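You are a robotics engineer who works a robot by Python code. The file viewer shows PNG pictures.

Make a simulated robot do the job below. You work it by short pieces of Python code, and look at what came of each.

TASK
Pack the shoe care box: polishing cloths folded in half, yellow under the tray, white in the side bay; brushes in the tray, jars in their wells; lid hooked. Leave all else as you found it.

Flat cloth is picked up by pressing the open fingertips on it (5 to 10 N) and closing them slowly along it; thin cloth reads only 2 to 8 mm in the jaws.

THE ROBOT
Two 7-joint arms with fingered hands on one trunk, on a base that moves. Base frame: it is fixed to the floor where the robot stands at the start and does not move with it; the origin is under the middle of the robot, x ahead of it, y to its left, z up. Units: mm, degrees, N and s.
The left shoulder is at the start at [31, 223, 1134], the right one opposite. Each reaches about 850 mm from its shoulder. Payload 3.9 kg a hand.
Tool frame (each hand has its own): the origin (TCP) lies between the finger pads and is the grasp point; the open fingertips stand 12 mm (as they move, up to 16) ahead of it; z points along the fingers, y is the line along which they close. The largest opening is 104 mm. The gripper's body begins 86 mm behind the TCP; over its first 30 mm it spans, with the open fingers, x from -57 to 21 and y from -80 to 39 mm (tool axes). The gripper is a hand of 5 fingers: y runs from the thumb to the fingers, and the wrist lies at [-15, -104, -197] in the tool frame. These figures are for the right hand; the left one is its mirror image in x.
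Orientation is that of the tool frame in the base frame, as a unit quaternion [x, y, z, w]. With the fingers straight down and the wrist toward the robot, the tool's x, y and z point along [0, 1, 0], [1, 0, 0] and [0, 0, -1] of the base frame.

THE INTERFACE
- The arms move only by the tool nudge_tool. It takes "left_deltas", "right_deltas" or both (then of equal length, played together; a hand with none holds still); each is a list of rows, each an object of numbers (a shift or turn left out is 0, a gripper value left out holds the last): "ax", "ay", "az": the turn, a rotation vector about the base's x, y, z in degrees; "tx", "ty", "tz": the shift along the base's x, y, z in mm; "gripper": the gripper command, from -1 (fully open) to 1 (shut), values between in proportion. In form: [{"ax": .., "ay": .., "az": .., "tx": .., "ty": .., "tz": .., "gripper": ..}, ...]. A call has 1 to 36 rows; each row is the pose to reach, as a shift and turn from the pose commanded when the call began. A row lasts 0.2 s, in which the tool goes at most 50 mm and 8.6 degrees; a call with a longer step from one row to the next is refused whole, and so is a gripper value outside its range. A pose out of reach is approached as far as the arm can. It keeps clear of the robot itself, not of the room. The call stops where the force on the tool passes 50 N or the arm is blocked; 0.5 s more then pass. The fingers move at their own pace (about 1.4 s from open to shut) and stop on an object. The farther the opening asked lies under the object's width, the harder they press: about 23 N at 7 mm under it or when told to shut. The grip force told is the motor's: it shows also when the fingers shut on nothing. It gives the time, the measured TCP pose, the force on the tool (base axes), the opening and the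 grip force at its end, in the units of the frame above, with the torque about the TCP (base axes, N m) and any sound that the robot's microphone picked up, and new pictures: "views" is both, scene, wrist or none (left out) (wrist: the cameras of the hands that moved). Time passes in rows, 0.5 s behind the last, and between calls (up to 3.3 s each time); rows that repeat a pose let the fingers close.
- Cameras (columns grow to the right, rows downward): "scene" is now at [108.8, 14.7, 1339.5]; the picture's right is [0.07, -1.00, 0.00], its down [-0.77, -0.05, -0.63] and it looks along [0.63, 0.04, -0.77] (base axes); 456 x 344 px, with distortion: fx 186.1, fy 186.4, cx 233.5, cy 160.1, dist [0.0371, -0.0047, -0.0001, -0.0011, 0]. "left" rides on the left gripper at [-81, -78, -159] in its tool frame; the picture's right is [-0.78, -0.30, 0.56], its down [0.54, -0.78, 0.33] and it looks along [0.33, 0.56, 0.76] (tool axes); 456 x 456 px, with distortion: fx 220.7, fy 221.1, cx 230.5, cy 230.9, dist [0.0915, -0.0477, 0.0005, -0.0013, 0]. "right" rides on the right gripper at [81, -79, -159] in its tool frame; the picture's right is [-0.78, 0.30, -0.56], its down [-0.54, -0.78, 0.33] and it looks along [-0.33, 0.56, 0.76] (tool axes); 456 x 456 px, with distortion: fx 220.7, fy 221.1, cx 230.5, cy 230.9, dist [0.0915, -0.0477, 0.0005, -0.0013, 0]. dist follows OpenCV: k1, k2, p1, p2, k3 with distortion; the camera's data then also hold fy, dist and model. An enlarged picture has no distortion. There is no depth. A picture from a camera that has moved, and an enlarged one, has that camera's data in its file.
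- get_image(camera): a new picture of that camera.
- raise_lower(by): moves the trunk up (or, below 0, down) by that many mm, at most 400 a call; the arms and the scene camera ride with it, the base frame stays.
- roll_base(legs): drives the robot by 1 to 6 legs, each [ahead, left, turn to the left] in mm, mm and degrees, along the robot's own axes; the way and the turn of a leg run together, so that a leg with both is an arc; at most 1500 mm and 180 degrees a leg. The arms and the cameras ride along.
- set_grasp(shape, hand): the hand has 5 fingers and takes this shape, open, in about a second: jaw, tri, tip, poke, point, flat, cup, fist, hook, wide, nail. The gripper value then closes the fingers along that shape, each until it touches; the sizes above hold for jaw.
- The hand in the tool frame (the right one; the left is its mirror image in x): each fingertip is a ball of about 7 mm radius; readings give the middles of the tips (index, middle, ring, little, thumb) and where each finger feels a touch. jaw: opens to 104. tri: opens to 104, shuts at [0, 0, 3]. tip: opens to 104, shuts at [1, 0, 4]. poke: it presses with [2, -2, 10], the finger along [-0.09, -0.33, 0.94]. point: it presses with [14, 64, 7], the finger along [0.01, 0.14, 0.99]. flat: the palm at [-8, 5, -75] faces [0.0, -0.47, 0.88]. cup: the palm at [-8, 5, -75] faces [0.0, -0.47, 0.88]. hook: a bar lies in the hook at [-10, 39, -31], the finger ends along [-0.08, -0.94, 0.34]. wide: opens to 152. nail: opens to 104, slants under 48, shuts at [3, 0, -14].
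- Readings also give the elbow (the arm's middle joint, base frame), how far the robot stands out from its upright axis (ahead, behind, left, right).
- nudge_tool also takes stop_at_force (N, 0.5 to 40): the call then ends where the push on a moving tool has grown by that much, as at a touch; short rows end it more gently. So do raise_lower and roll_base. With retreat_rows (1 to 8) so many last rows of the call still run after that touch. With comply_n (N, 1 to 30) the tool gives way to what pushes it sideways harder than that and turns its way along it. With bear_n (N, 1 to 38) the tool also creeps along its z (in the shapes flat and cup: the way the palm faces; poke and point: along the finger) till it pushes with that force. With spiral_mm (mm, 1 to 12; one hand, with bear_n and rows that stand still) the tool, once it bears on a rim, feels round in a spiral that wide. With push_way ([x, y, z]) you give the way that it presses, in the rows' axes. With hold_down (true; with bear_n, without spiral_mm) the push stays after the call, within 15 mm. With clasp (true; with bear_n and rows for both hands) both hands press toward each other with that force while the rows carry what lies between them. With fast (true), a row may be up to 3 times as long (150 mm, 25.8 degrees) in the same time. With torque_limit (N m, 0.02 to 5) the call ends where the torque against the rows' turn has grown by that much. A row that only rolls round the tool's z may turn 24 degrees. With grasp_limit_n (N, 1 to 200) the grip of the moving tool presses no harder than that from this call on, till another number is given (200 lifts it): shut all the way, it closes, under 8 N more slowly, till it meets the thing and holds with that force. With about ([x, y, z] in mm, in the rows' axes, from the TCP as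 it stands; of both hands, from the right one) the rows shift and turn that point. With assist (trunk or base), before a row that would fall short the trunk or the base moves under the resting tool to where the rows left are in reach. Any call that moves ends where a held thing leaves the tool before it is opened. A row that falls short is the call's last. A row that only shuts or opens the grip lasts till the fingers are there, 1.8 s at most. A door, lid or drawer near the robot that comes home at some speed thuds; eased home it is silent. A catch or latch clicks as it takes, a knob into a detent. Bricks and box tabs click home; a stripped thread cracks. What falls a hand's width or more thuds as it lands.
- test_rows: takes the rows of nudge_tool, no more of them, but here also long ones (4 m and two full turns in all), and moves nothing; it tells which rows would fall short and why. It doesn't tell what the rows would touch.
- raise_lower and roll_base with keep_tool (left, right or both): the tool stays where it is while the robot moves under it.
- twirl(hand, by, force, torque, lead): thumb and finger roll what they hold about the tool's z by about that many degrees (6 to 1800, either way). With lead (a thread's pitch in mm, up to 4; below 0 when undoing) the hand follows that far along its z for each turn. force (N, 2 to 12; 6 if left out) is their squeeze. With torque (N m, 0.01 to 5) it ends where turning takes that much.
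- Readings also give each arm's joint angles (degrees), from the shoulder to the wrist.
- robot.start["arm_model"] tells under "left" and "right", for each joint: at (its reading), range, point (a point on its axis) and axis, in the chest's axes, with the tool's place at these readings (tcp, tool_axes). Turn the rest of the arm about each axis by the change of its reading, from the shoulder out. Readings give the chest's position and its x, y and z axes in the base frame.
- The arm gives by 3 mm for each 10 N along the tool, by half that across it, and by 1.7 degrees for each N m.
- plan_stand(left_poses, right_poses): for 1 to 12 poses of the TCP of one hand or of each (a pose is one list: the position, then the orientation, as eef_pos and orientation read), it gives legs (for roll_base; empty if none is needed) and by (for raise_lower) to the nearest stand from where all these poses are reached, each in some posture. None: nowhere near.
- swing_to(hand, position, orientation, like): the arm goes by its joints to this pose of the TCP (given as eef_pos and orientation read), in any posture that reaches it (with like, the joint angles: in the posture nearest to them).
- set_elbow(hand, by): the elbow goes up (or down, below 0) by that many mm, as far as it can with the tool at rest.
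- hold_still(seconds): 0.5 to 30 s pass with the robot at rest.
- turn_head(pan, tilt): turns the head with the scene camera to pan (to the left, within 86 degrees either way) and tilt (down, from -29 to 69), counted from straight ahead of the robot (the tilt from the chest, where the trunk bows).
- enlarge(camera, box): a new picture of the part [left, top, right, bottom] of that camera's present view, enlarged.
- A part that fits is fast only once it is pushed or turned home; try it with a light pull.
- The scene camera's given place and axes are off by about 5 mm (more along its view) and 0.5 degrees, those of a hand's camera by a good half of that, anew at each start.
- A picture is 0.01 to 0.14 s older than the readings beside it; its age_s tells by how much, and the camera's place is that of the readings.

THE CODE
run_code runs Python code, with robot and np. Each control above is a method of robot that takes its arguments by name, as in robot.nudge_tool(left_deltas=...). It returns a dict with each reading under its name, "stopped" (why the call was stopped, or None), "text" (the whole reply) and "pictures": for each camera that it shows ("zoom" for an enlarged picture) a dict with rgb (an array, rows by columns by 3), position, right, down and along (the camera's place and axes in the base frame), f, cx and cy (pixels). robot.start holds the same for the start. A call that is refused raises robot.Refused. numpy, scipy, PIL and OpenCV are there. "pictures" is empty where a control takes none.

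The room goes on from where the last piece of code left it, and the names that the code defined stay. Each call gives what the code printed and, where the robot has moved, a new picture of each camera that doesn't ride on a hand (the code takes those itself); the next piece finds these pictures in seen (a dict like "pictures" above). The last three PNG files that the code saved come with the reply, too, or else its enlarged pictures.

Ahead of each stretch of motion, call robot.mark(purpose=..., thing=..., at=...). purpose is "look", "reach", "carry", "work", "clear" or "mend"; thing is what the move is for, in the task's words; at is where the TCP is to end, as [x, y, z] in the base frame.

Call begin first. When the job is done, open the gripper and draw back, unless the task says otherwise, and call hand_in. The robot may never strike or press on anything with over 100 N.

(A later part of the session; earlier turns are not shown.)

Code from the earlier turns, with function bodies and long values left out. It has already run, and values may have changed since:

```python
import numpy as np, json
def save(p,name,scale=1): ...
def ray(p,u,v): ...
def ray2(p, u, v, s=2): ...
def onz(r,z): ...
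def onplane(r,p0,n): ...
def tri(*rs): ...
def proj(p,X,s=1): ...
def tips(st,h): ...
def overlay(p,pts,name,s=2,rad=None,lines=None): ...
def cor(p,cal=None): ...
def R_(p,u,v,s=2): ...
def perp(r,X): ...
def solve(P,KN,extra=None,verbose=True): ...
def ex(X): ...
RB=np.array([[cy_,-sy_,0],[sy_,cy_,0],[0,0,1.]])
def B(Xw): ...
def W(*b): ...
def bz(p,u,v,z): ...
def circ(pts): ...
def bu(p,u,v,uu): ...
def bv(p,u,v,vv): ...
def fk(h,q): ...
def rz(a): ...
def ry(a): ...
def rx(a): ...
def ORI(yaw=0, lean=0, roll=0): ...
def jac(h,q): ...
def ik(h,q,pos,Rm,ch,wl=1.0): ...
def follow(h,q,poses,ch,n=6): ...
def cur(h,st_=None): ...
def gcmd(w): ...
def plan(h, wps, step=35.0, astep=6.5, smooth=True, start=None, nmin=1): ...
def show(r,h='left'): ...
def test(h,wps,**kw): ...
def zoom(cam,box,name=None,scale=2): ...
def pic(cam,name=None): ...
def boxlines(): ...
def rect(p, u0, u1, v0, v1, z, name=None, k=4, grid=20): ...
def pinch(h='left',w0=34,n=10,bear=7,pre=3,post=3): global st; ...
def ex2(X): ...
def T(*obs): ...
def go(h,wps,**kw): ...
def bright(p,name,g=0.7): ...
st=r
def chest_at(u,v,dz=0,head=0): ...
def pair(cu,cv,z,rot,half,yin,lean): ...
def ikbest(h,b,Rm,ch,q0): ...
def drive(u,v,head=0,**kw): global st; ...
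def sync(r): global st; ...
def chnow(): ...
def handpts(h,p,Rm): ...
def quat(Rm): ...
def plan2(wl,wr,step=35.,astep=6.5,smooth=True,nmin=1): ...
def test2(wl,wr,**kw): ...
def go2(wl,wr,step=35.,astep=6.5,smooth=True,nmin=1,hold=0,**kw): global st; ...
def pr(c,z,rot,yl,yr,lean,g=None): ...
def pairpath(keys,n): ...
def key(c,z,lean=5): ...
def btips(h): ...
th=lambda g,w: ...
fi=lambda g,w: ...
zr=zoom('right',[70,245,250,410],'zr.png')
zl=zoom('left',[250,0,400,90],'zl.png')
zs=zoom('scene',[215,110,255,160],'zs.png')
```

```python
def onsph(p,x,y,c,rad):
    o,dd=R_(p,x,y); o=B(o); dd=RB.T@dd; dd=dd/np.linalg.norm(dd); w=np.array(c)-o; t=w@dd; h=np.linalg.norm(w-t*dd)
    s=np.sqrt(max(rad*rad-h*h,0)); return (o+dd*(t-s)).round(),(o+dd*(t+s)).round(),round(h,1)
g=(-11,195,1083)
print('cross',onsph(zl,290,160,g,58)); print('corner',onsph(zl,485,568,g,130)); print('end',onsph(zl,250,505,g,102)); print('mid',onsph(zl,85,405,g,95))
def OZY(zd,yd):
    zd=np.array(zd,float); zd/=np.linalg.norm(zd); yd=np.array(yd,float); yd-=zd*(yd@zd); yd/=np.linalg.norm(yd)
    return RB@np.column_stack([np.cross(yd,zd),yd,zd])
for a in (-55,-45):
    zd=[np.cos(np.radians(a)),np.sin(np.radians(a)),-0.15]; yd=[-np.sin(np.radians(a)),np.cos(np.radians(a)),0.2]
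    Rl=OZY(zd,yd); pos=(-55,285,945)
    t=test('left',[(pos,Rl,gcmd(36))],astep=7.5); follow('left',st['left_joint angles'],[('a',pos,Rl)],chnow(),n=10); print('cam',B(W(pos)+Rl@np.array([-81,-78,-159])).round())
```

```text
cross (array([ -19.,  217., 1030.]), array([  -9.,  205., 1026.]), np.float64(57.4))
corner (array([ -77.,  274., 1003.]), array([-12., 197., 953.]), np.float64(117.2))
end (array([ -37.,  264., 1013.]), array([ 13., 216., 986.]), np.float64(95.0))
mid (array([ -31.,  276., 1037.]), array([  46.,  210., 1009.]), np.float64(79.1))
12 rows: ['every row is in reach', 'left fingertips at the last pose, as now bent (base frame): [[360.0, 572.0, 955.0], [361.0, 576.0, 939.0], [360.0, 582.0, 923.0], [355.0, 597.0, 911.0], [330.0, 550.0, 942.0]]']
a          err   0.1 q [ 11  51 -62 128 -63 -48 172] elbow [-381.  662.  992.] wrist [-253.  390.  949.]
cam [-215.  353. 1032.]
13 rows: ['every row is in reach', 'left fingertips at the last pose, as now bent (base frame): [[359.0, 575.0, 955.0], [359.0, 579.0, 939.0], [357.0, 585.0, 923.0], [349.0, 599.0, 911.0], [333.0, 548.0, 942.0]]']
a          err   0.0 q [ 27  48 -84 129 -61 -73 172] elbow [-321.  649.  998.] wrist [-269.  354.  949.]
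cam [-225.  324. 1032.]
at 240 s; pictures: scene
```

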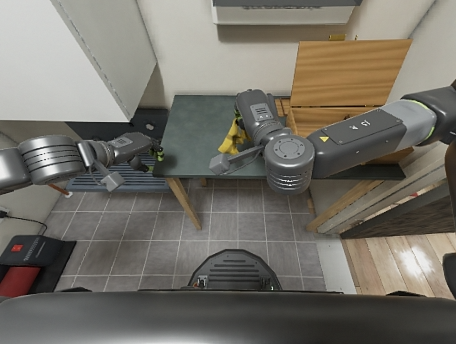

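```python
def HS(a,pitch,rho):
    a_=np.radians(a); p_=np.radians(pitch); zd=np.array([np.cos(a_)*np.cos(p_),np.sin(a_)*np.cos(p_),np.sin(p_)])
    lf=np.array([-np.sin(a_),np.cos(a_),0]); up=np.cross(zd,lf)
    return OZY(zd,lf*np.sin(np.radians(rho))+up*np.cos(np.radians(rho)))
ch=chnow()
for a in (-50,-35):
  for pitch in (-5,12):
    for rho in (70,88):
        Rl=HS(a,pitch,rho); out=[]
        for q0 in ([20,40,-60,120,-50,-50,160],[20,30,-40,120,110,50,-10]):
            q,e,m,el=ikbest('left',(-14,202,966),Rl,ch,q0); out.append(f'{np.round(q).astype(int)} e{e:.0f} m{m:.0f} el{el.round()}')
        print(a,pitch,rho,*out)
```

```text
-50 -5 70 [ -9   9 -32 118 -67 -20 137] e0 m26 el[-465.  458.  884.] [  6  24 -51 118 110  41 -27] e0 m26 el[-389.  541.  905.]
-50 -5 88 [-10   5 -31 123 -39 -30 120] e0 m21 el[-470.  435.  882.] [ 11  26 -55 123 130  53 -27] e0 m21 el[-364.  547.  911.]
-50 12 70 [  1  18 -47 113 -90 -38 172] e31 m0 el[-414.  506.  891.] [  5  21 -52 106  77  45  12] e0 m38 el[-392.  522.  898.]
-50 12 88 [-17  -7 -21 114 -90  -3 172] e7 m0 el[-506.  371.  892.] [  3  21 -50 113  97  40   6] e0 m31 el[-403.  521.  896.]
-35 -5 70 [  1  13 -51 115 -80 -53 148] e0 m24 el[-414.  475.  884.] [  3  14 -53 115 101  55 -32] e0 m29 el[-405.  482.  886.]
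-35 -5 88 [ -4   5 -45 119 -67 -53 144] e0 m25 el[-438.  435.  879.] [  3  11 -52 119 115  61 -31] e0 m25 el[-405.  465.  883.]
-35 12 70 [ 14  18 -67 106 -90 -70 172] e14 m0 el[-348.  503.  900.] [  4  13 -55 103  78  59   0] e0 m36 el[-396.  477.  885.]
-35 12 88 [ -8   3 -41 112 -90 -42 172] e14 m0 el[-460.  421.  880.] [  3  12 -54 109  93  57   1] e0 m35 el[-404.  473.  884.]
at 240 s; pictures: none, as the robot has not moved
```

```python
Rl=HS(-42,-3,80); dl=np.array([np.cos(np.radians(-42)),np.sin(np.radians(-42)),0]); C1=np.array([-14,202,966.])
wp=[(tuple(C1-105*dl+[0,0,-12]),Rl,gcmd(38))]
t=test('left',wp+[(tuple(C1),Rl,gcmd(38))],astep=7.5)
if 'every row' in t['text']:
    robot.mark(purpose='mend',thing='yellow polishing cloth',at=W(C1).tolist())
    zl_old=zl
    r=go('left',wp,astep=7.5); print(btips('left'))
    pl=pic('left','l.png')
```

```text
17 rows: ['every row is in reach', 'left fingertips at the last pose, as now bent (base frame): [[406.0, 498.0, 976.0], [407.0, 501.0, 959.0], [406.0, 505.0, 943.0], [398.0, 518.0, 930.0], [383.0, 469.0, 963.0]]']
left B [-91.  272.8 955. ] z [ 0.74 -0.67 -0.05] y [0.67 0.72 0.18] F [ 0.4  0.4 -0.6] w 36.4 gf 0.1 elbow [-362.  626.  954.] q [ 14  42 -79 128 -74 -75 173] stop: None
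    left joints allow a turn about the tool's z of: [250.0, -60.0]
[[ -72.  288.  965.]
 [ -69.  291.  948.]
 [ -72.  297.  933.]
 [ -78.  308.  918.]
 [-106.  253.  950.]]
at 243 s; pictures: scene, l.png
```

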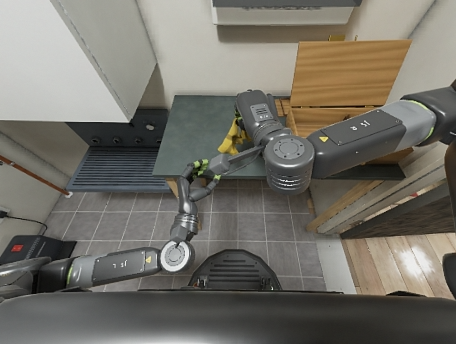

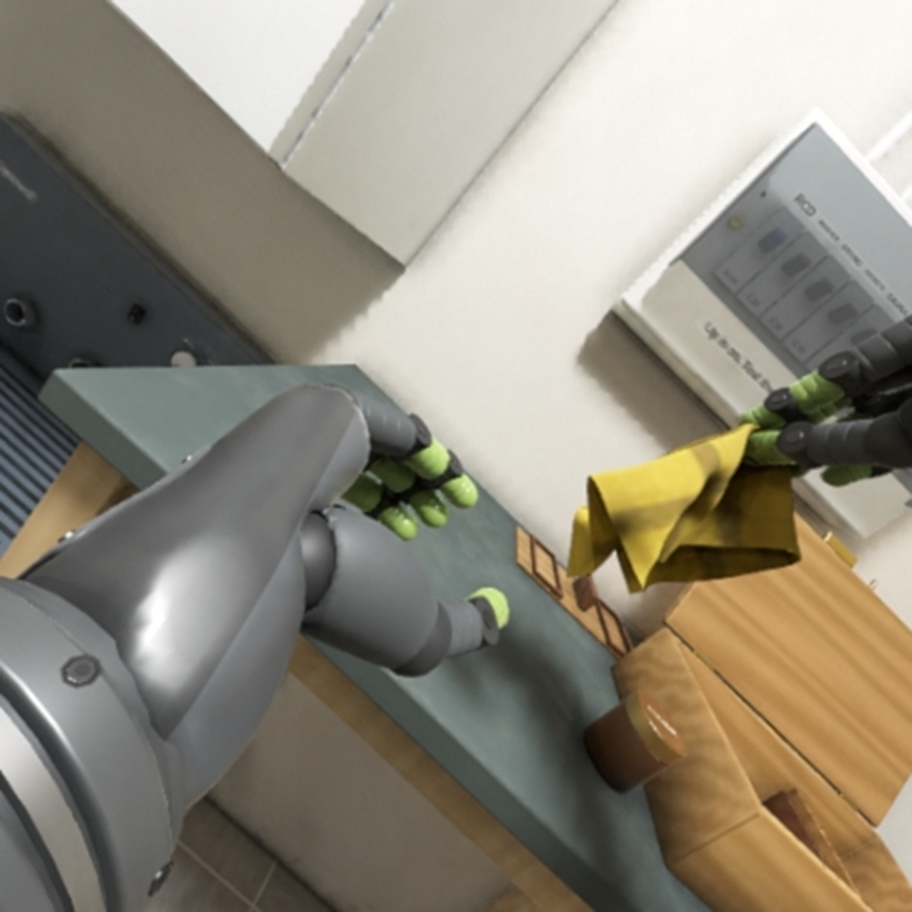

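```python
zl=zoom('left',[275,185,415,325],'zl.png')
for X in [(-18,169,992.6),(-45.2,188.6,1015),(-65,195,993),(-62,253,1012),(-12,197,953)]:
    print(X,np.round(proj(cor(zl),W(X),2)))
```

```text
(-18, 169, 992.6) [356. 683.]
(-45.2, 188.6, 1015) [430. 590.]
(-65, 195, 993) [321. 712.]
(-62, 253, 1012) [136. 341.]
(-12, 197, 953) [ 75. 697.]
at 244 s; pictures: zl.png
```

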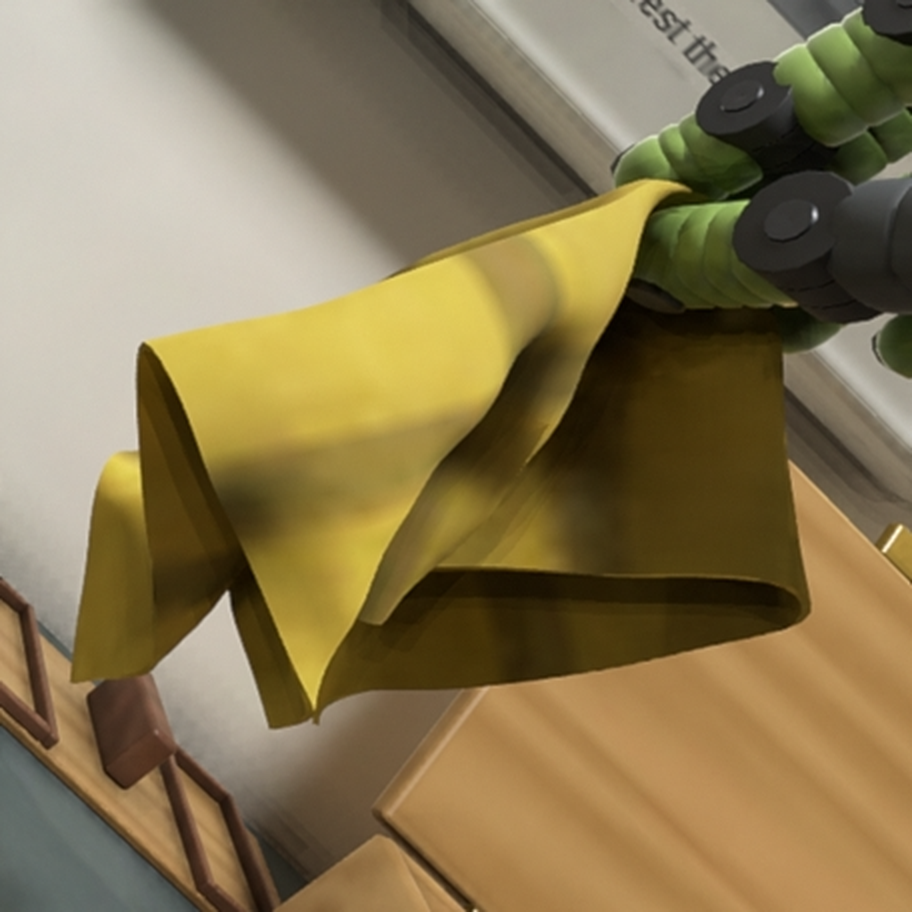

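```python
print(T((zl,72,682),(zl_old,485,568)),T((zl,152,672),(zl_old,572,430)),T((zl,103,460),(zl_old,262,526)),T((zl,92,560),(zl_old,380,553)))
print(T((zl,318,718),(zl_old,765,207)),T((zl,808,612),(zr,822,605)),T((zl,272,727),(zr,578,632)),T((zl,375,622),(zr,512,607)))
```

```text
(array([-14.5, 200.5, 955.4]), array([0.1, 0.1])) (array([-37.5, 202.4, 974. ]), array([1.1, 1.1])) (array([  6.6, 221.4, 985.4]), array([0.3, 0.3])) (array([ -7.7, 213.7, 972.1]), array([1.2, 1.2]))
(array([-66.5, 195.4, 992.3]), array([0., 0.])) (array([ -49.4,  153.7, 1051.2]), array([0.7, 0.7])) (array([  2.8, 161.6, 972.2]), array([0.8, 0.8])) (array([ -34.9,  185.3, 1004.7]), array([0.7, 0.7]))
at 244 s; pictures: none, as the robot has not moved
```

```python
ax_=np.array([-14.5,194.8,0]); rot=lambda X: ax_+rz(-25)@(np.array(X)-ax_)
tip=rot((-14.5,200.5,955.4)); dg=rz(-25)@np.array([-0.19,0.38,0.9]); C1=tip+16*dg; print(tip,C1)
Rl=HS(-36,0,83); dl=np.array([np.cos(np.radians(-36)),np.sin(np.radians(-36)),0])
wl=[(tuple(C1-48*dl+[0,0,-6]),Rl,gcmd(44))]; wr=[((-14.5,194.8,1087),ORI(-10,40,0),1.0)]
test2(wl+[(tuple(C1+4*dl),Rl,gcmd(44))],wr+wr)
```

```text
[-12.09 199.97 955.4 ] [-12.28 206.76 969.8 ]
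6 rows: ['every row is in reach']
at 244 s; pictures: scene
```

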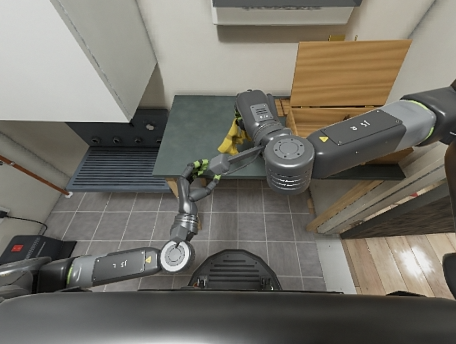

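```python
robot.mark(purpose='mend',thing='yellow polishing cloth',at=W(C1).tolist())
zl_old=zl
r=go2(wl,wr,step=14,astep=4); print(btips('left'))
zl=zoom('left',[205,185,375,355],'zl.png'); zr=zoom('right',[60,245,260,445],'zr.png')
overlay(cor(zl),[W(tip),W(C1)],'zl.png')
```

```text
left B [-51.9 237.  964.5] z [ 0.81 -0.59  0.  ] y [0.58 0.8  0.12] F [0.  0.2 0. ] w 42.3 gf 0.0 elbow [-343.  563.  923.] q [ 17  28 -75 120 -70 -79 169] stop: None
    left joints allow a turn about the tool's z of: [250.0, -120.0]
    right joints allow a turn about the tool's z of: [40.0, -110.0]
right B [ -14.8  194.4 1085.8] z [ 0.63 -0.11 -0.77] y [ 0.75 -0.13  0.64] F [-0.  -0.5  1.2] w 0.1 gf 12.2 elbow [-113.  -29. 1315.] q [ 111    5 -113  127   36 -115  130]
[[-32. 257. 974.]
 [-31. 259. 958.]
 [-32. 264. 940.]
 [-41. 273. 925.]
 [-67. 212. 960.]]
at 246 s; pictures: scene, zr.png, zl.png
```

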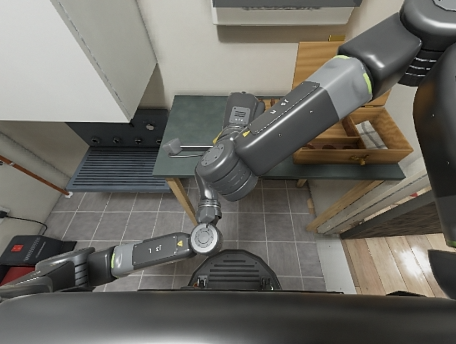

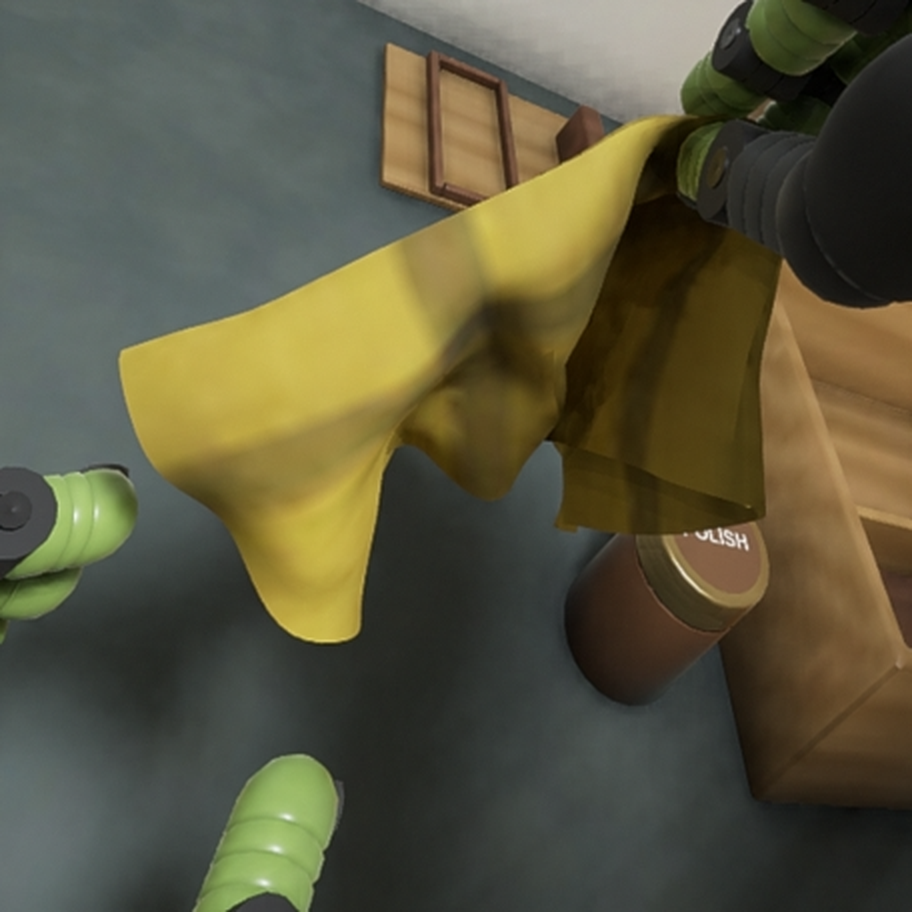

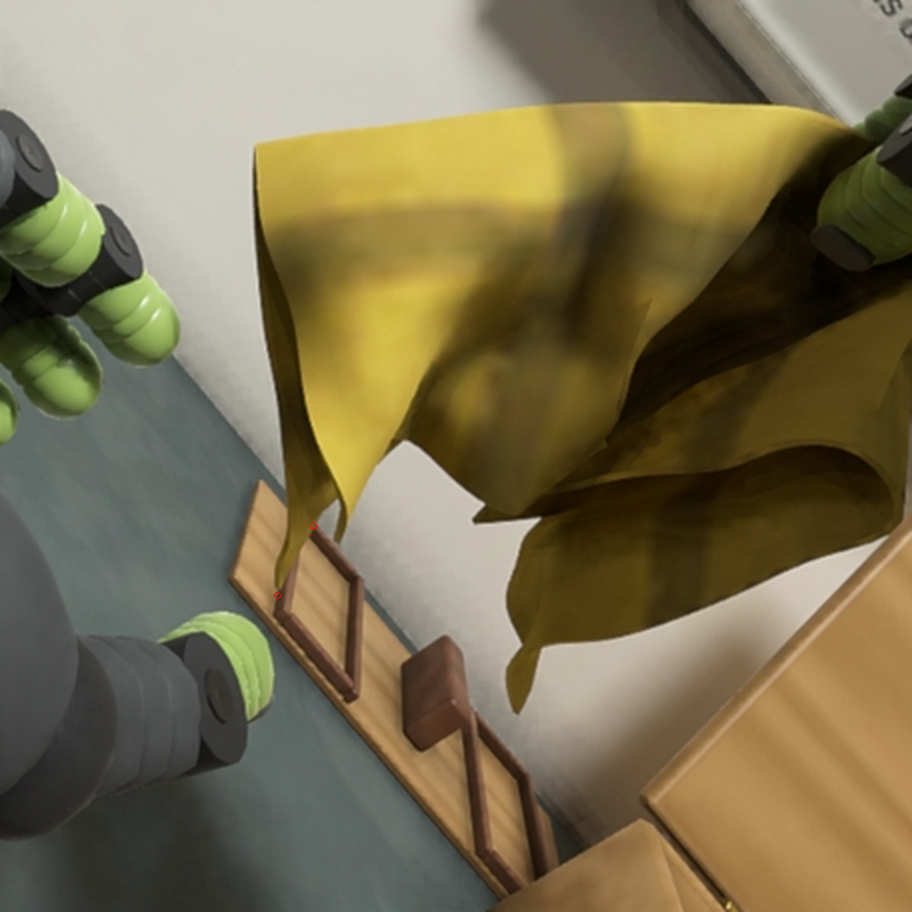

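```python
G1=C1+2*dl+np.array([0,-1,0.5])
robot.mark(purpose='mend',thing='yellow polishing cloth',at=W(G1).tolist())
r=go('left',[(tuple(G1-14*dl+[0,0,-3]),Rl,gcmd(42)),(tuple(G1),Rl,gcmd(32))],step=14)
r=go('left',[(tuple(G1),Rl,1.0)],nmin=4,hold=4,grasp_limit_n=12); print(btips('left'))
zl=zoom('left',[185,200,335,350],'zl.png'); zr=zoom('right',[60,245,260,445],'zr.png')
```

```text
left B [-11.6 203.2 969. ] z [ 0.81 -0.59 -0.  ] y [0.58 0.8  0.13] F [ 0.1 -0.4 -0.6] w 32.1 gf 0.0 elbow [-309.  526.  914.] q [ 22  22 -73 113 -66 -77 167] stop: None
    left joints allow a turn about the tool's z of: [260.0, -110.0]
left B [ -8.2 204.2 970.5] z [ 0.81 -0.59 -0.  ] y [0.58 0.8  0.12] F [-0.1  0.1 -0.5] w 0.0 gf 12.2 elbow [-310.  527.  919.] q [ 22  22 -73 114 -66 -76 167] stop: None
    left_mean force: [-0.32, 0.03, 0.11]
    right_mean force: [0.17, 0.09, -0.15]
    left joints allow a turn about the tool's z of: [260.0, -110.0]
[[ -3. 204. 977.]
 [ -2. 204. 960.]
 [ -5. 206. 943.]
 [-15. 216. 929.]
 [ -9. 195. 969.]]
at 251 s; pictures: scene, zl.png, zr.png
```

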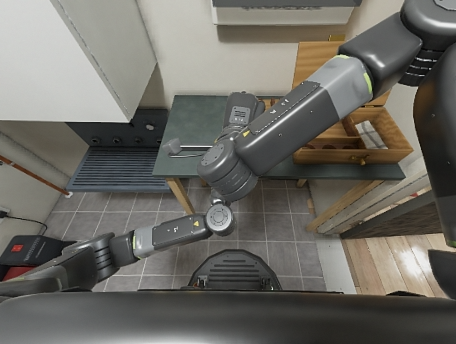

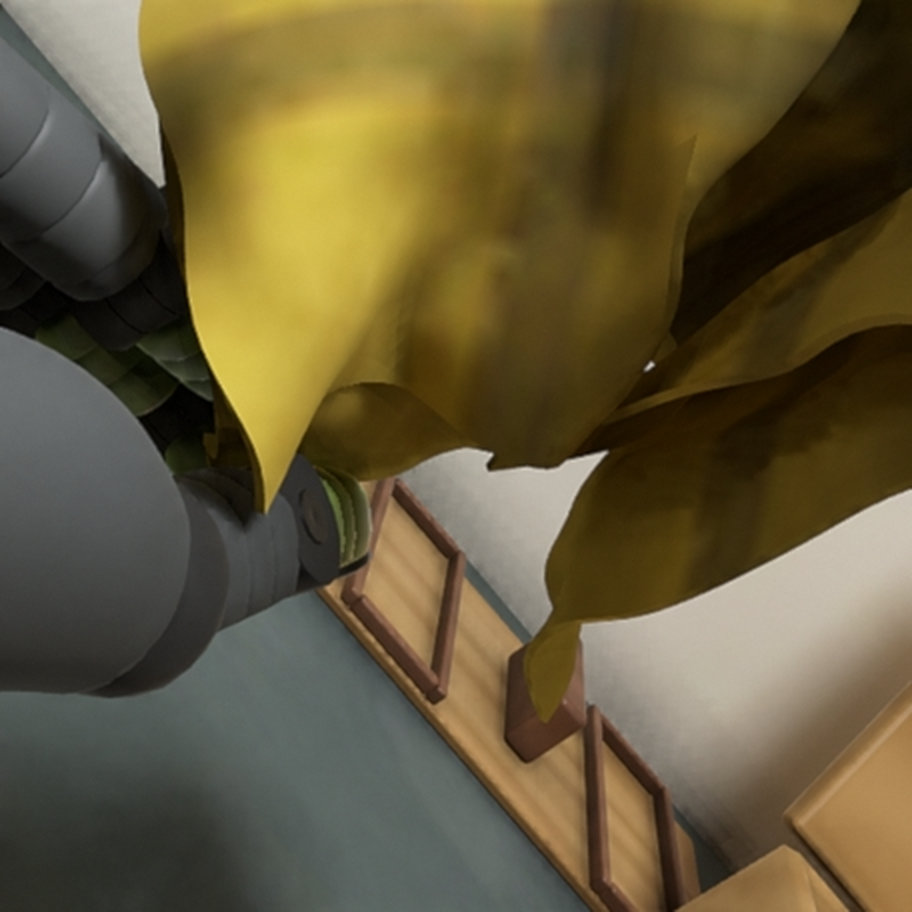

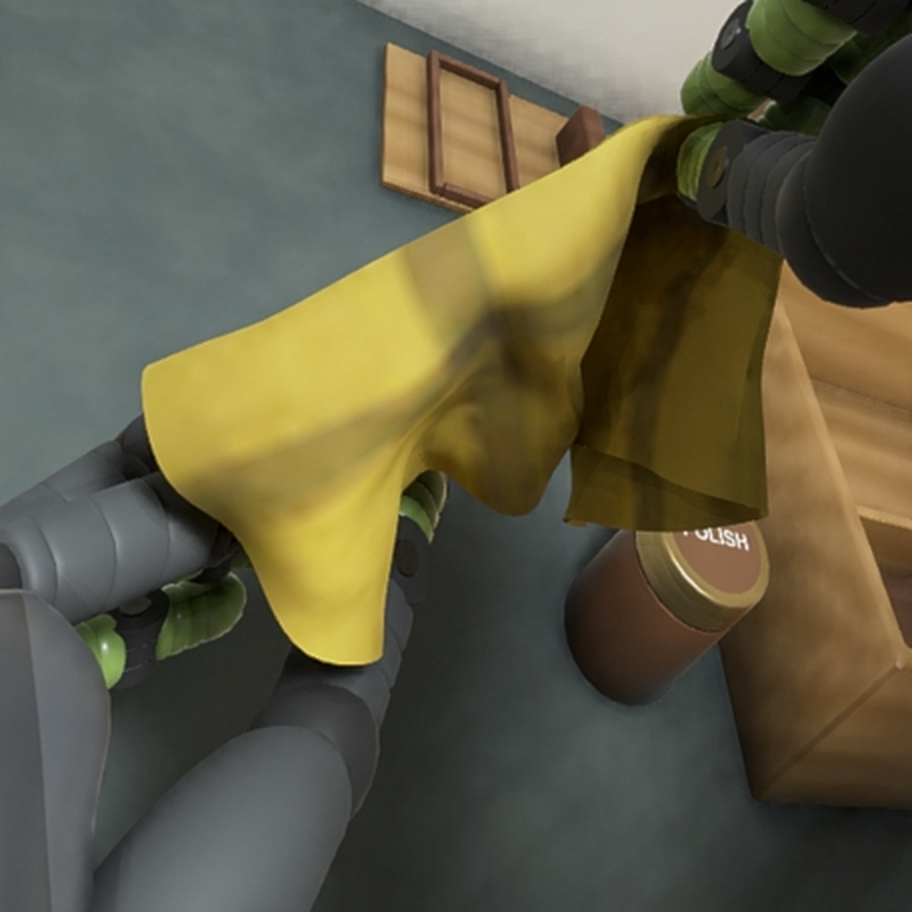

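```python
wl=[((-16,252,992),HS(-42,-8,60),1.0),((-20,290,1045),HS(-45,-22,25),1.0),((-22,298,1085),ORI(-45,58,0),1.0)]
wr=[((-15,192,1078),ORI(8,42,0),1.0),((-16,190,1070),ORI(25,46,0),1.0),((-17,195,1065),ORI(35,50,0),1.0)]
test2(wl,wr,step=22)
follow('left',st['left_joint angles'],[('a',w[0],w[1]) for w in wl],chnow()); follow('right',st['right_joint angles'],[('a',w[0],w[1]) for w in wr],chnow())
```

```text
14 rows: ['every row is in reach']
a          err   0.0 q [ 26  40 -73 125 -66 -66 154] elbow [-313.  614.  971.] wrist [-227.  323.  963.]
a          err   0.0 q [ 39  61 -75 134 -62 -45 135] elbow [-316.  696. 1075.] wrist [-204.  418. 1029.]
a          err   0.0 q [ 55  71 -76 136 -52 -22 120] elbow [-325.  721. 1141.] wrist [-177.  460. 1101.]
a          err   0.0 q [ 119   12 -126  136   19  -96  133] elbow [-134.  -80. 1344.] wrist [-219.  138. 1152.]
a          err   0.0 q [ 118   22 -137  138   -8  -81  131] elbow [-145. -142. 1331.] wrist [-199.   77. 1129.]
a          err   0.0 q [ 111   32 -136  136  -25  -69  127] elbow [-154. -193. 1288.] wrist [-181.   50. 1109.]
at 252 s; pictures: scene
```

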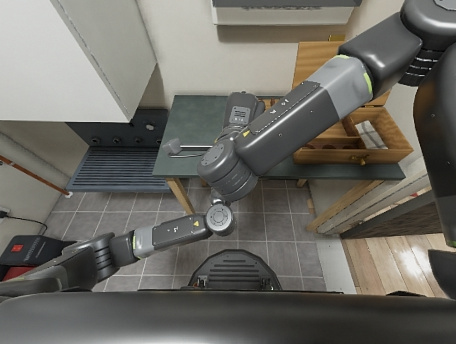

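```python
robot.mark(purpose='mend',thing='yellow polishing cloth',at=W(-22,298,1085).tolist())
r=go2(wl,wr,step=22)
pl=pic('left','l.png'); py=pic('right','r.png'); zs=zoom('scene',[170,80,290,190],'zs.png')
```

```text
left B [ -26.8  298.8 1085.4] z [ 0.6  -0.61 -0.53] y [ 0.37 -0.37  0.85] F [-0.2  1.4  0.1] w 0.0 gf 12.3 elbow [-320.  728. 1140.] q [ 58  71 -78 135 -52 -22 122] stop: None
    left joints allow a turn about the tool's z of: [10.0, -30.0]
    right joints allow a turn about the tool's z of: [80.0, -70.0]
right B [ -17.   196.1 1064.7] z [ 0.63  0.44 -0.64] y [0.53 0.37 0.77] F [-0.3  0.5  0.1] w 0.1 gf 12.0 elbow [-159. -204. 1264.] q [ 106   36 -129  137  -24  -67  121]
at 256 s; pictures: scene, l.png, r.png, zs.png
```

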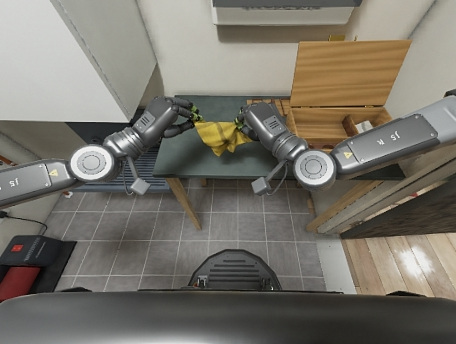

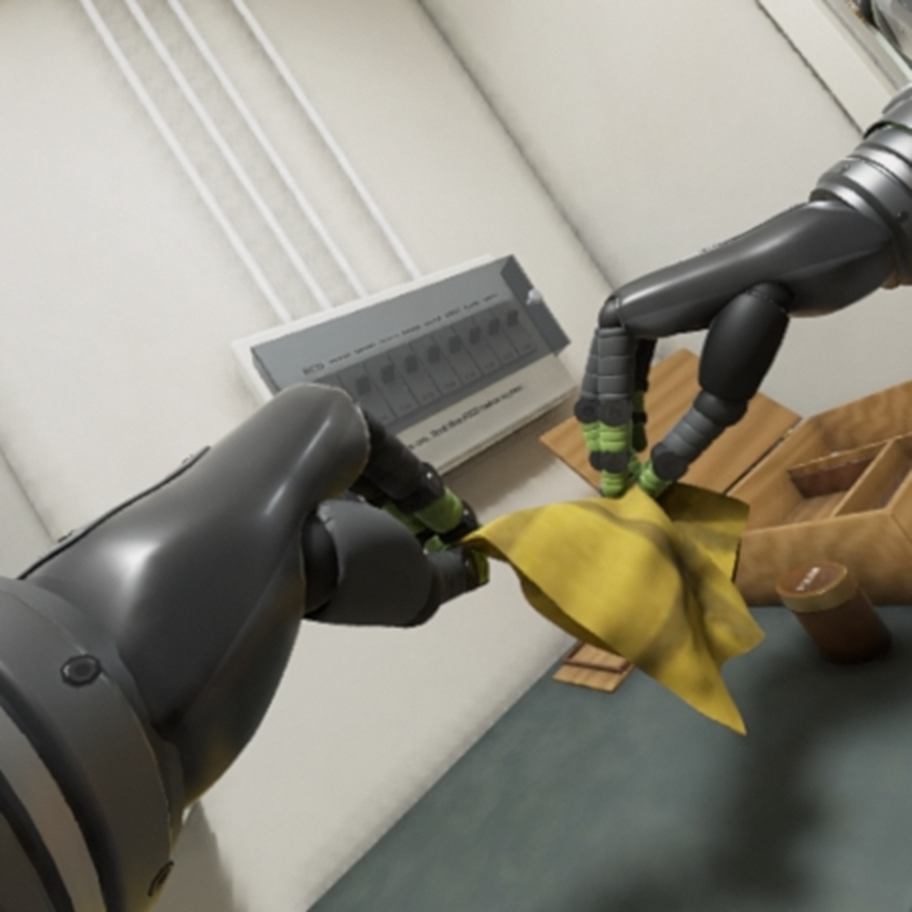

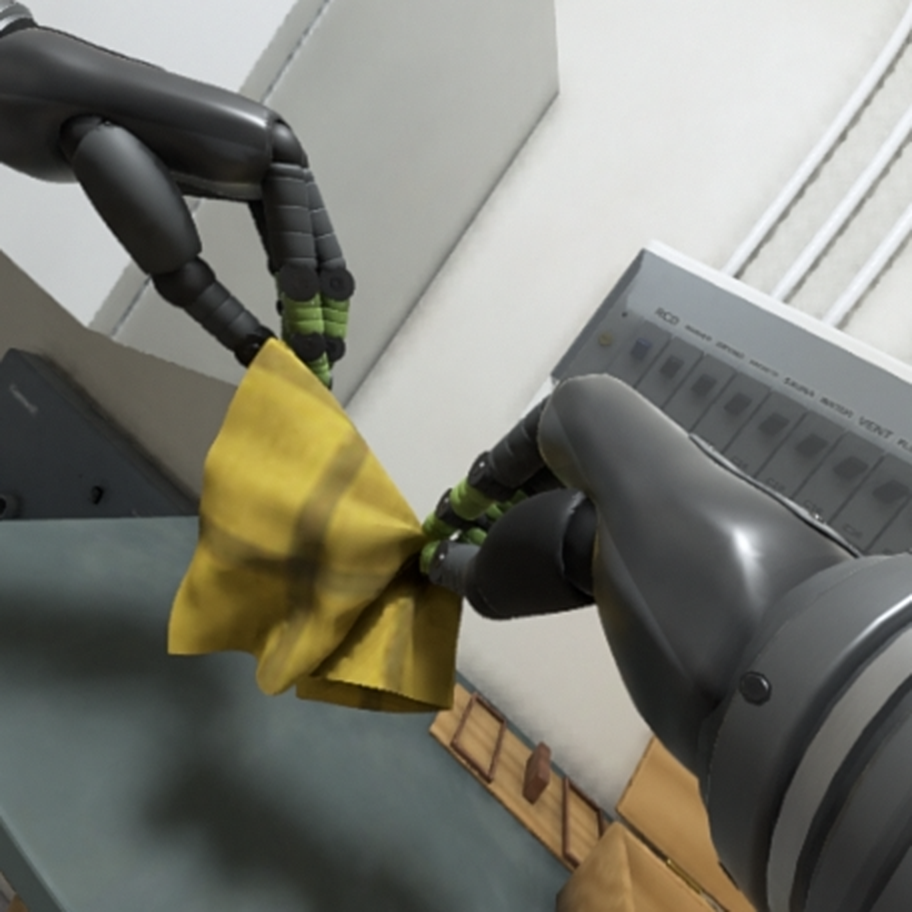

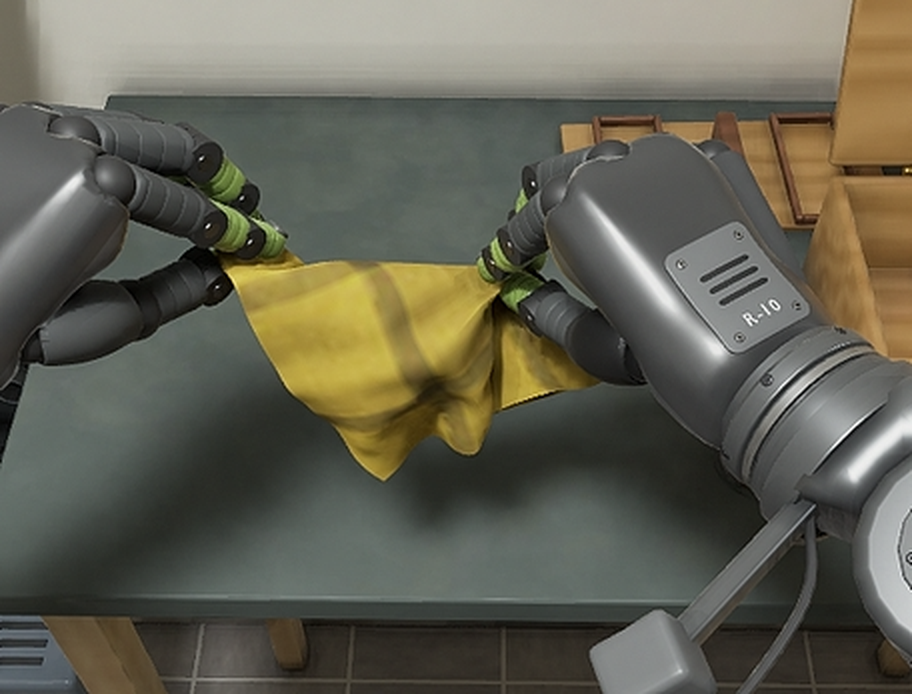

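```python
robot.mark(purpose='mend',thing='yellow polishing cloth',at=W(-25,270,1125).tolist())
wl=[((-25,298,1087),ORI(-45,58,0),1.0),((-25,285,1112),ORI(-43,54,0),1.0),((-25,268,1125),ORI(-40,50,0),1.0)]
wr=[((-20,193,1064),ORI(35,50,0),gcmd(24)),((-50,160,1045),ORI(37,54,0),gcmd(36)),((-75,135,1005),ORI(40,60,0),gcmd(36))]
r=go2([wl[0]],[wr[0]],nmin=3)
r=go2(wl[1:],wr[1:],step=20)
pl=pic('left','l.png'); py=pic('right','r.png'); zs=zoom('scene',[170,80,290,190],'zs.png')
```

```text
left B [ -21.   297.9 1087.5] z [ 0.6  -0.59 -0.54] y [ 0.38 -0.38  0.84] F [-0.5 -0.4  0.1] w 0.0 gf 12.1 elbow [-316.  727. 1144.] q [ 60  71 -79 134 -49 -22 119] stop: None
    left joints allow a turn about the tool's z of: [10.0, -30.0]
    right joints allow a turn about the tool's z of: [70.0, -320.0]
right B [ -19.6  192.5 1064.7] z [ 0.63  0.44 -0.64] y [0.53 0.37 0.77] F [-0.1  0.  -0.1] w 21.5 gf 0.0 elbow [-166. -216. 1246.] q [ 102   39 -125  138  -25  -66  116]
left B [ -26.4  268.4 1123.7] z [ 0.59 -0.49 -0.64] y [ 0.49 -0.41  0.77] F [-0.7 -0.2 -0.4] w 0.0 gf 12.2 elbow [-268.  709. 1188.] q [ 84  64 -92 142  -7 -38  91] stop: None
    left joints allow a turn about the tool's z of: [280.0, -10.0]
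    right joints allow a turn about the tool's z of: [50.0, -100.0]
right B [ -75.8  135.8 1005.2] z [ 0.66  0.56 -0.5 ] y [0.38 0.33 0.86] F [ 1.3  0.6 -0.6] w 34.6 gf 0.1 elbow [-254. -294. 1138.] q [  74   59 -122  137  -69  -57  123]
at 260 s; pictures: scene, l.png, r.png, zs.png
```

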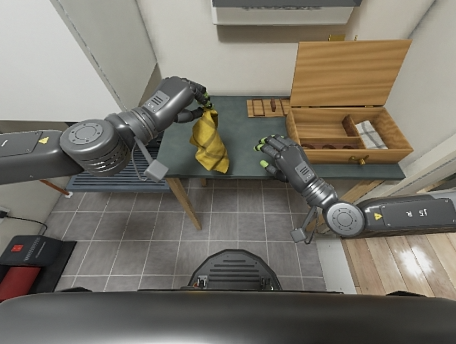

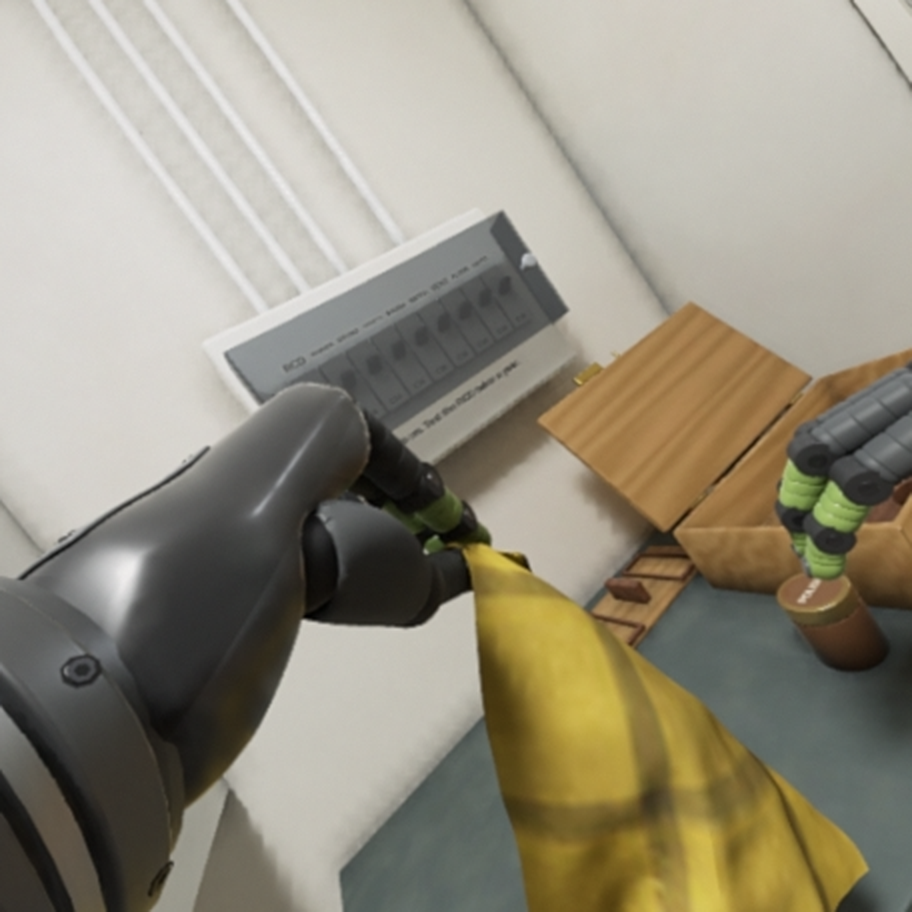

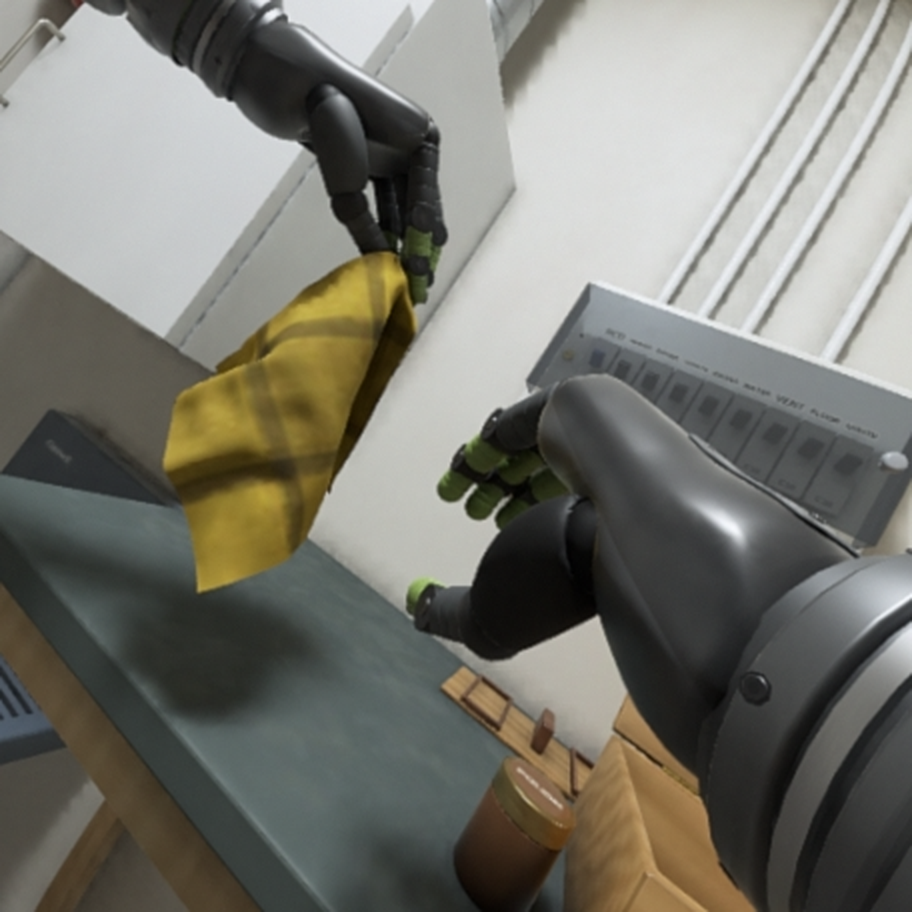

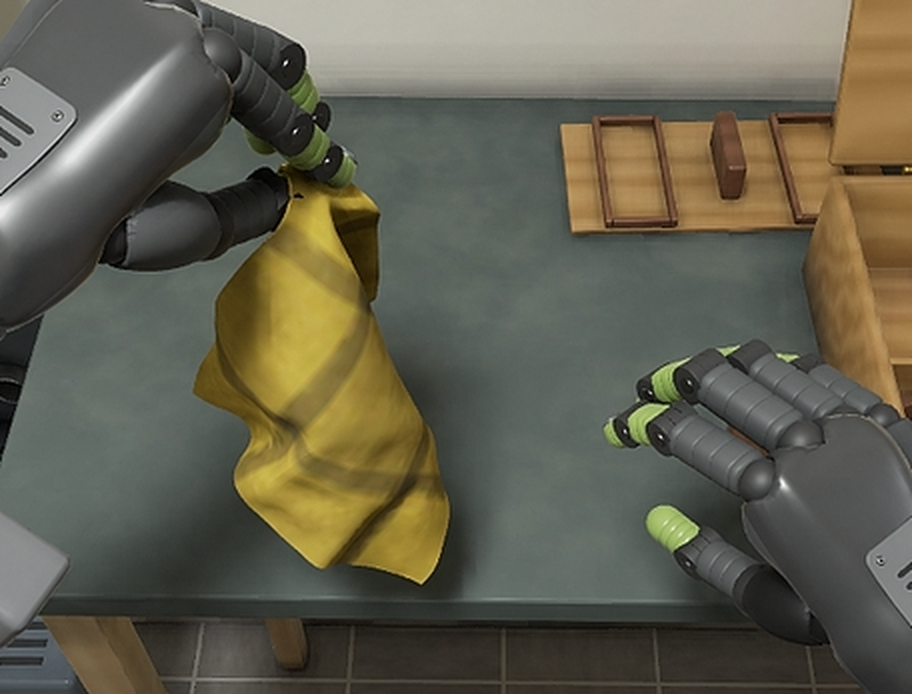

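```python
print(st['time'], B(cur('left',st)[0]).round(), B(cur('right',st)[0]).round())
zr=zoom('right',[50,110,250,310],'zr.png'); zs=zoom('scene',[180,100,250,180],'zs.png'); zl=zoom('left',[200,240,456,456],'zl.png')
```

```text
258.5 [ -26.  268. 1124.] [ -76.  136. 1005.]
at 263 s; pictures: zr.png, zs.png, zl.png
```

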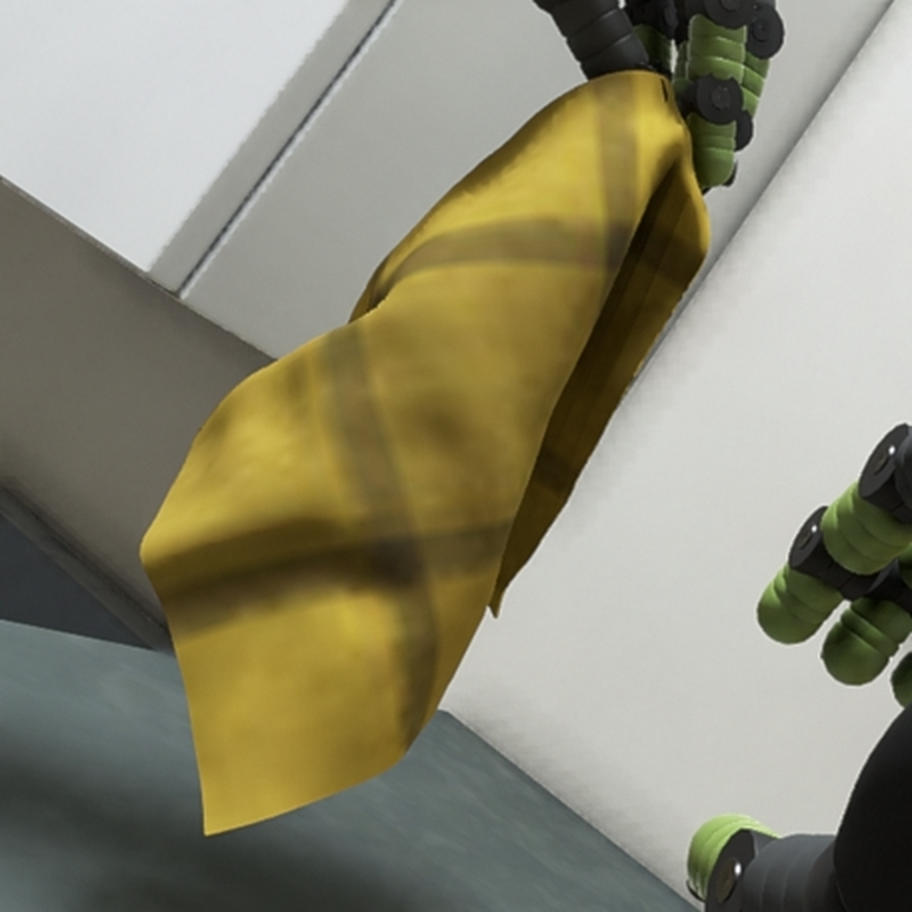

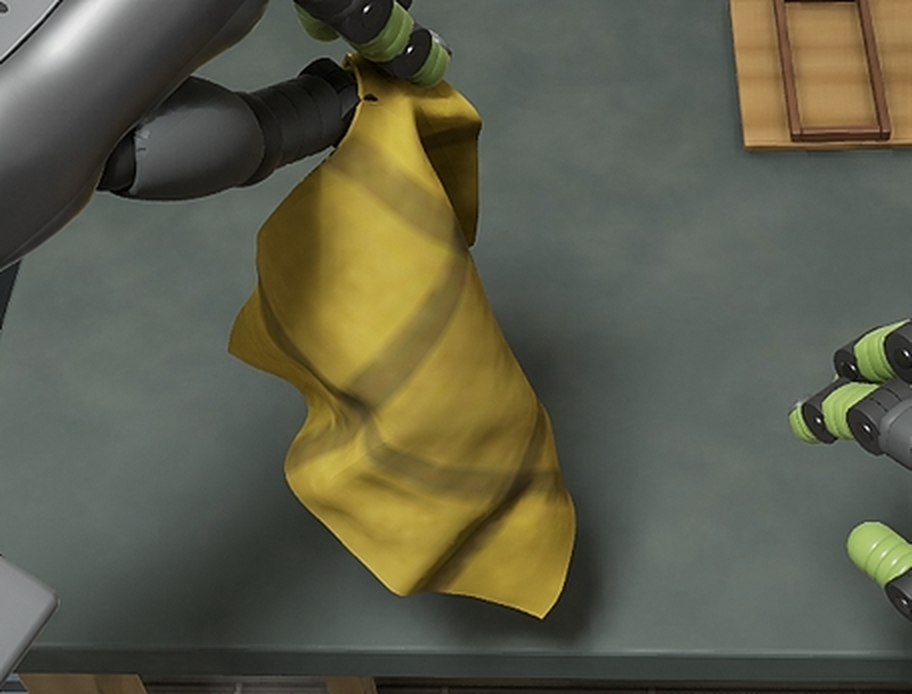

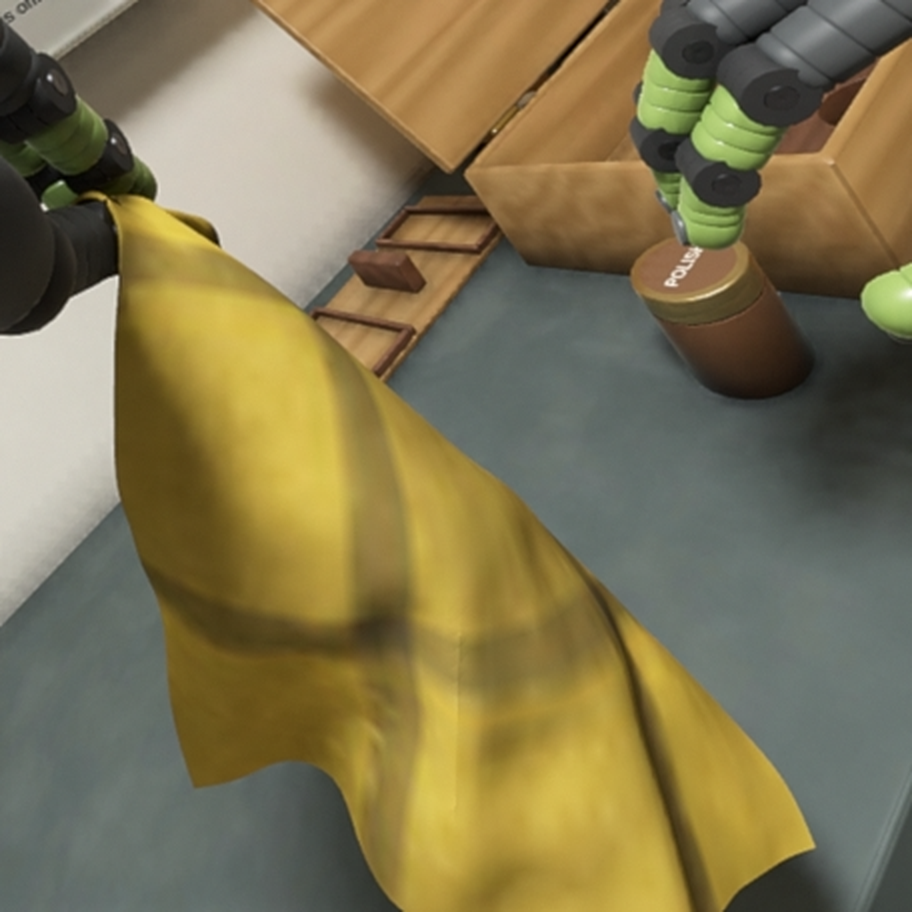

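```python
print('low',T((zs,542,618),(zr,207,833),(zl,815,848)))
print('A',T((zs,230,350),(zl,195,787)),'A stripe end',T((zs,258,280),(zl,152,580)),'A other',T((zs,305,392),(zl,325,765)))
print('cross1',T((zr,620,245),(zs,462,245)),'cross2',T((zs,352,410),(zl,382,635)),'cross3',T((zs,527,485),(zr,400,560)))
print('flap',T((zr,708,245),(zs,481,125)), T((zr,705,255),(zs,481,130)),'edge stripe1',T((zs,335,150),(zl,120,255),(zr,612,78)))
print('side',T((zr,405,755),(zs,575,510)), T((zr,142,555),(zs,400,595)))
for b in [(472,245),(478,200)]: print(b,T((zr,497,615),(zs,)+b),T((zr,570,495),(zs,)+b))
print(onsph(zr,497,615,(-15,262,1118),160),onsph(zr,497,615,(-15,262,1118),170))
print(btips('left'))
```

```text
low (array([-71.3, 236.3, 915.1]), array([1. , 0.6, 0.4]))
A (array([ -35. ,  333. , 1015.4]), array([0.4, 0.4])) A stripe end (array([ -47.7,  314.4, 1062.4]), array([0.1, 0.1])) A other (array([ -43.6,  309.7, 1003.2]), array([1.8, 1.8]))
cross1 (array([ -50.8,  252.7, 1082.2]), array([1.6, 1.6])) cross2 (array([ -75.1,  287.9, 1038. ]), array([0.4, 0.4])) cross3 (array([-65.4, 239.6, 986.9]), array([0., 0.]))
flap (array([ -24.8,  248.1, 1101.6]), array([1.1, 1.1])) (array([ -23.6,  248. , 1098.9]), array([1.4, 1.4])) edge stripe1 (array([ -55.9,  281.6, 1121. ]), array([1.5, 0.4, 1.2]))
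side (array([-44.9, 224. , 945.8]), array([2., 2.])) (array([-88.2, 281. , 957.4]), array([0.7, 0.7]))
(472, 245) (array([ 39.8, 269.8, 978.2]), array([7.8, 7.8])) (array([   5.9,  258.8, 1021.7]), array([0.2, 0.2]))
(478, 200) (array([ 54.5, 272.9, 979.6]), array([14.2, 14.2])) (array([  19.1,  261.6, 1024. ]), array([5.2, 5.2]))
(array([-89., 194., 993.]), array([ 49., 284., 973.]), np.float64(136.9)) (array([-103.,  184.,  995.]), array([ 64., 294., 971.]), np.float64(136.9))
[[ -27.  261. 1122.]
 [ -16.  273. 1121.]
 [  -8.  289. 1123.]
 [  -6.  306. 1132.]
 [ -27.  272. 1115.]]
at 263 s; pictures: none, as the robot has not moved
```

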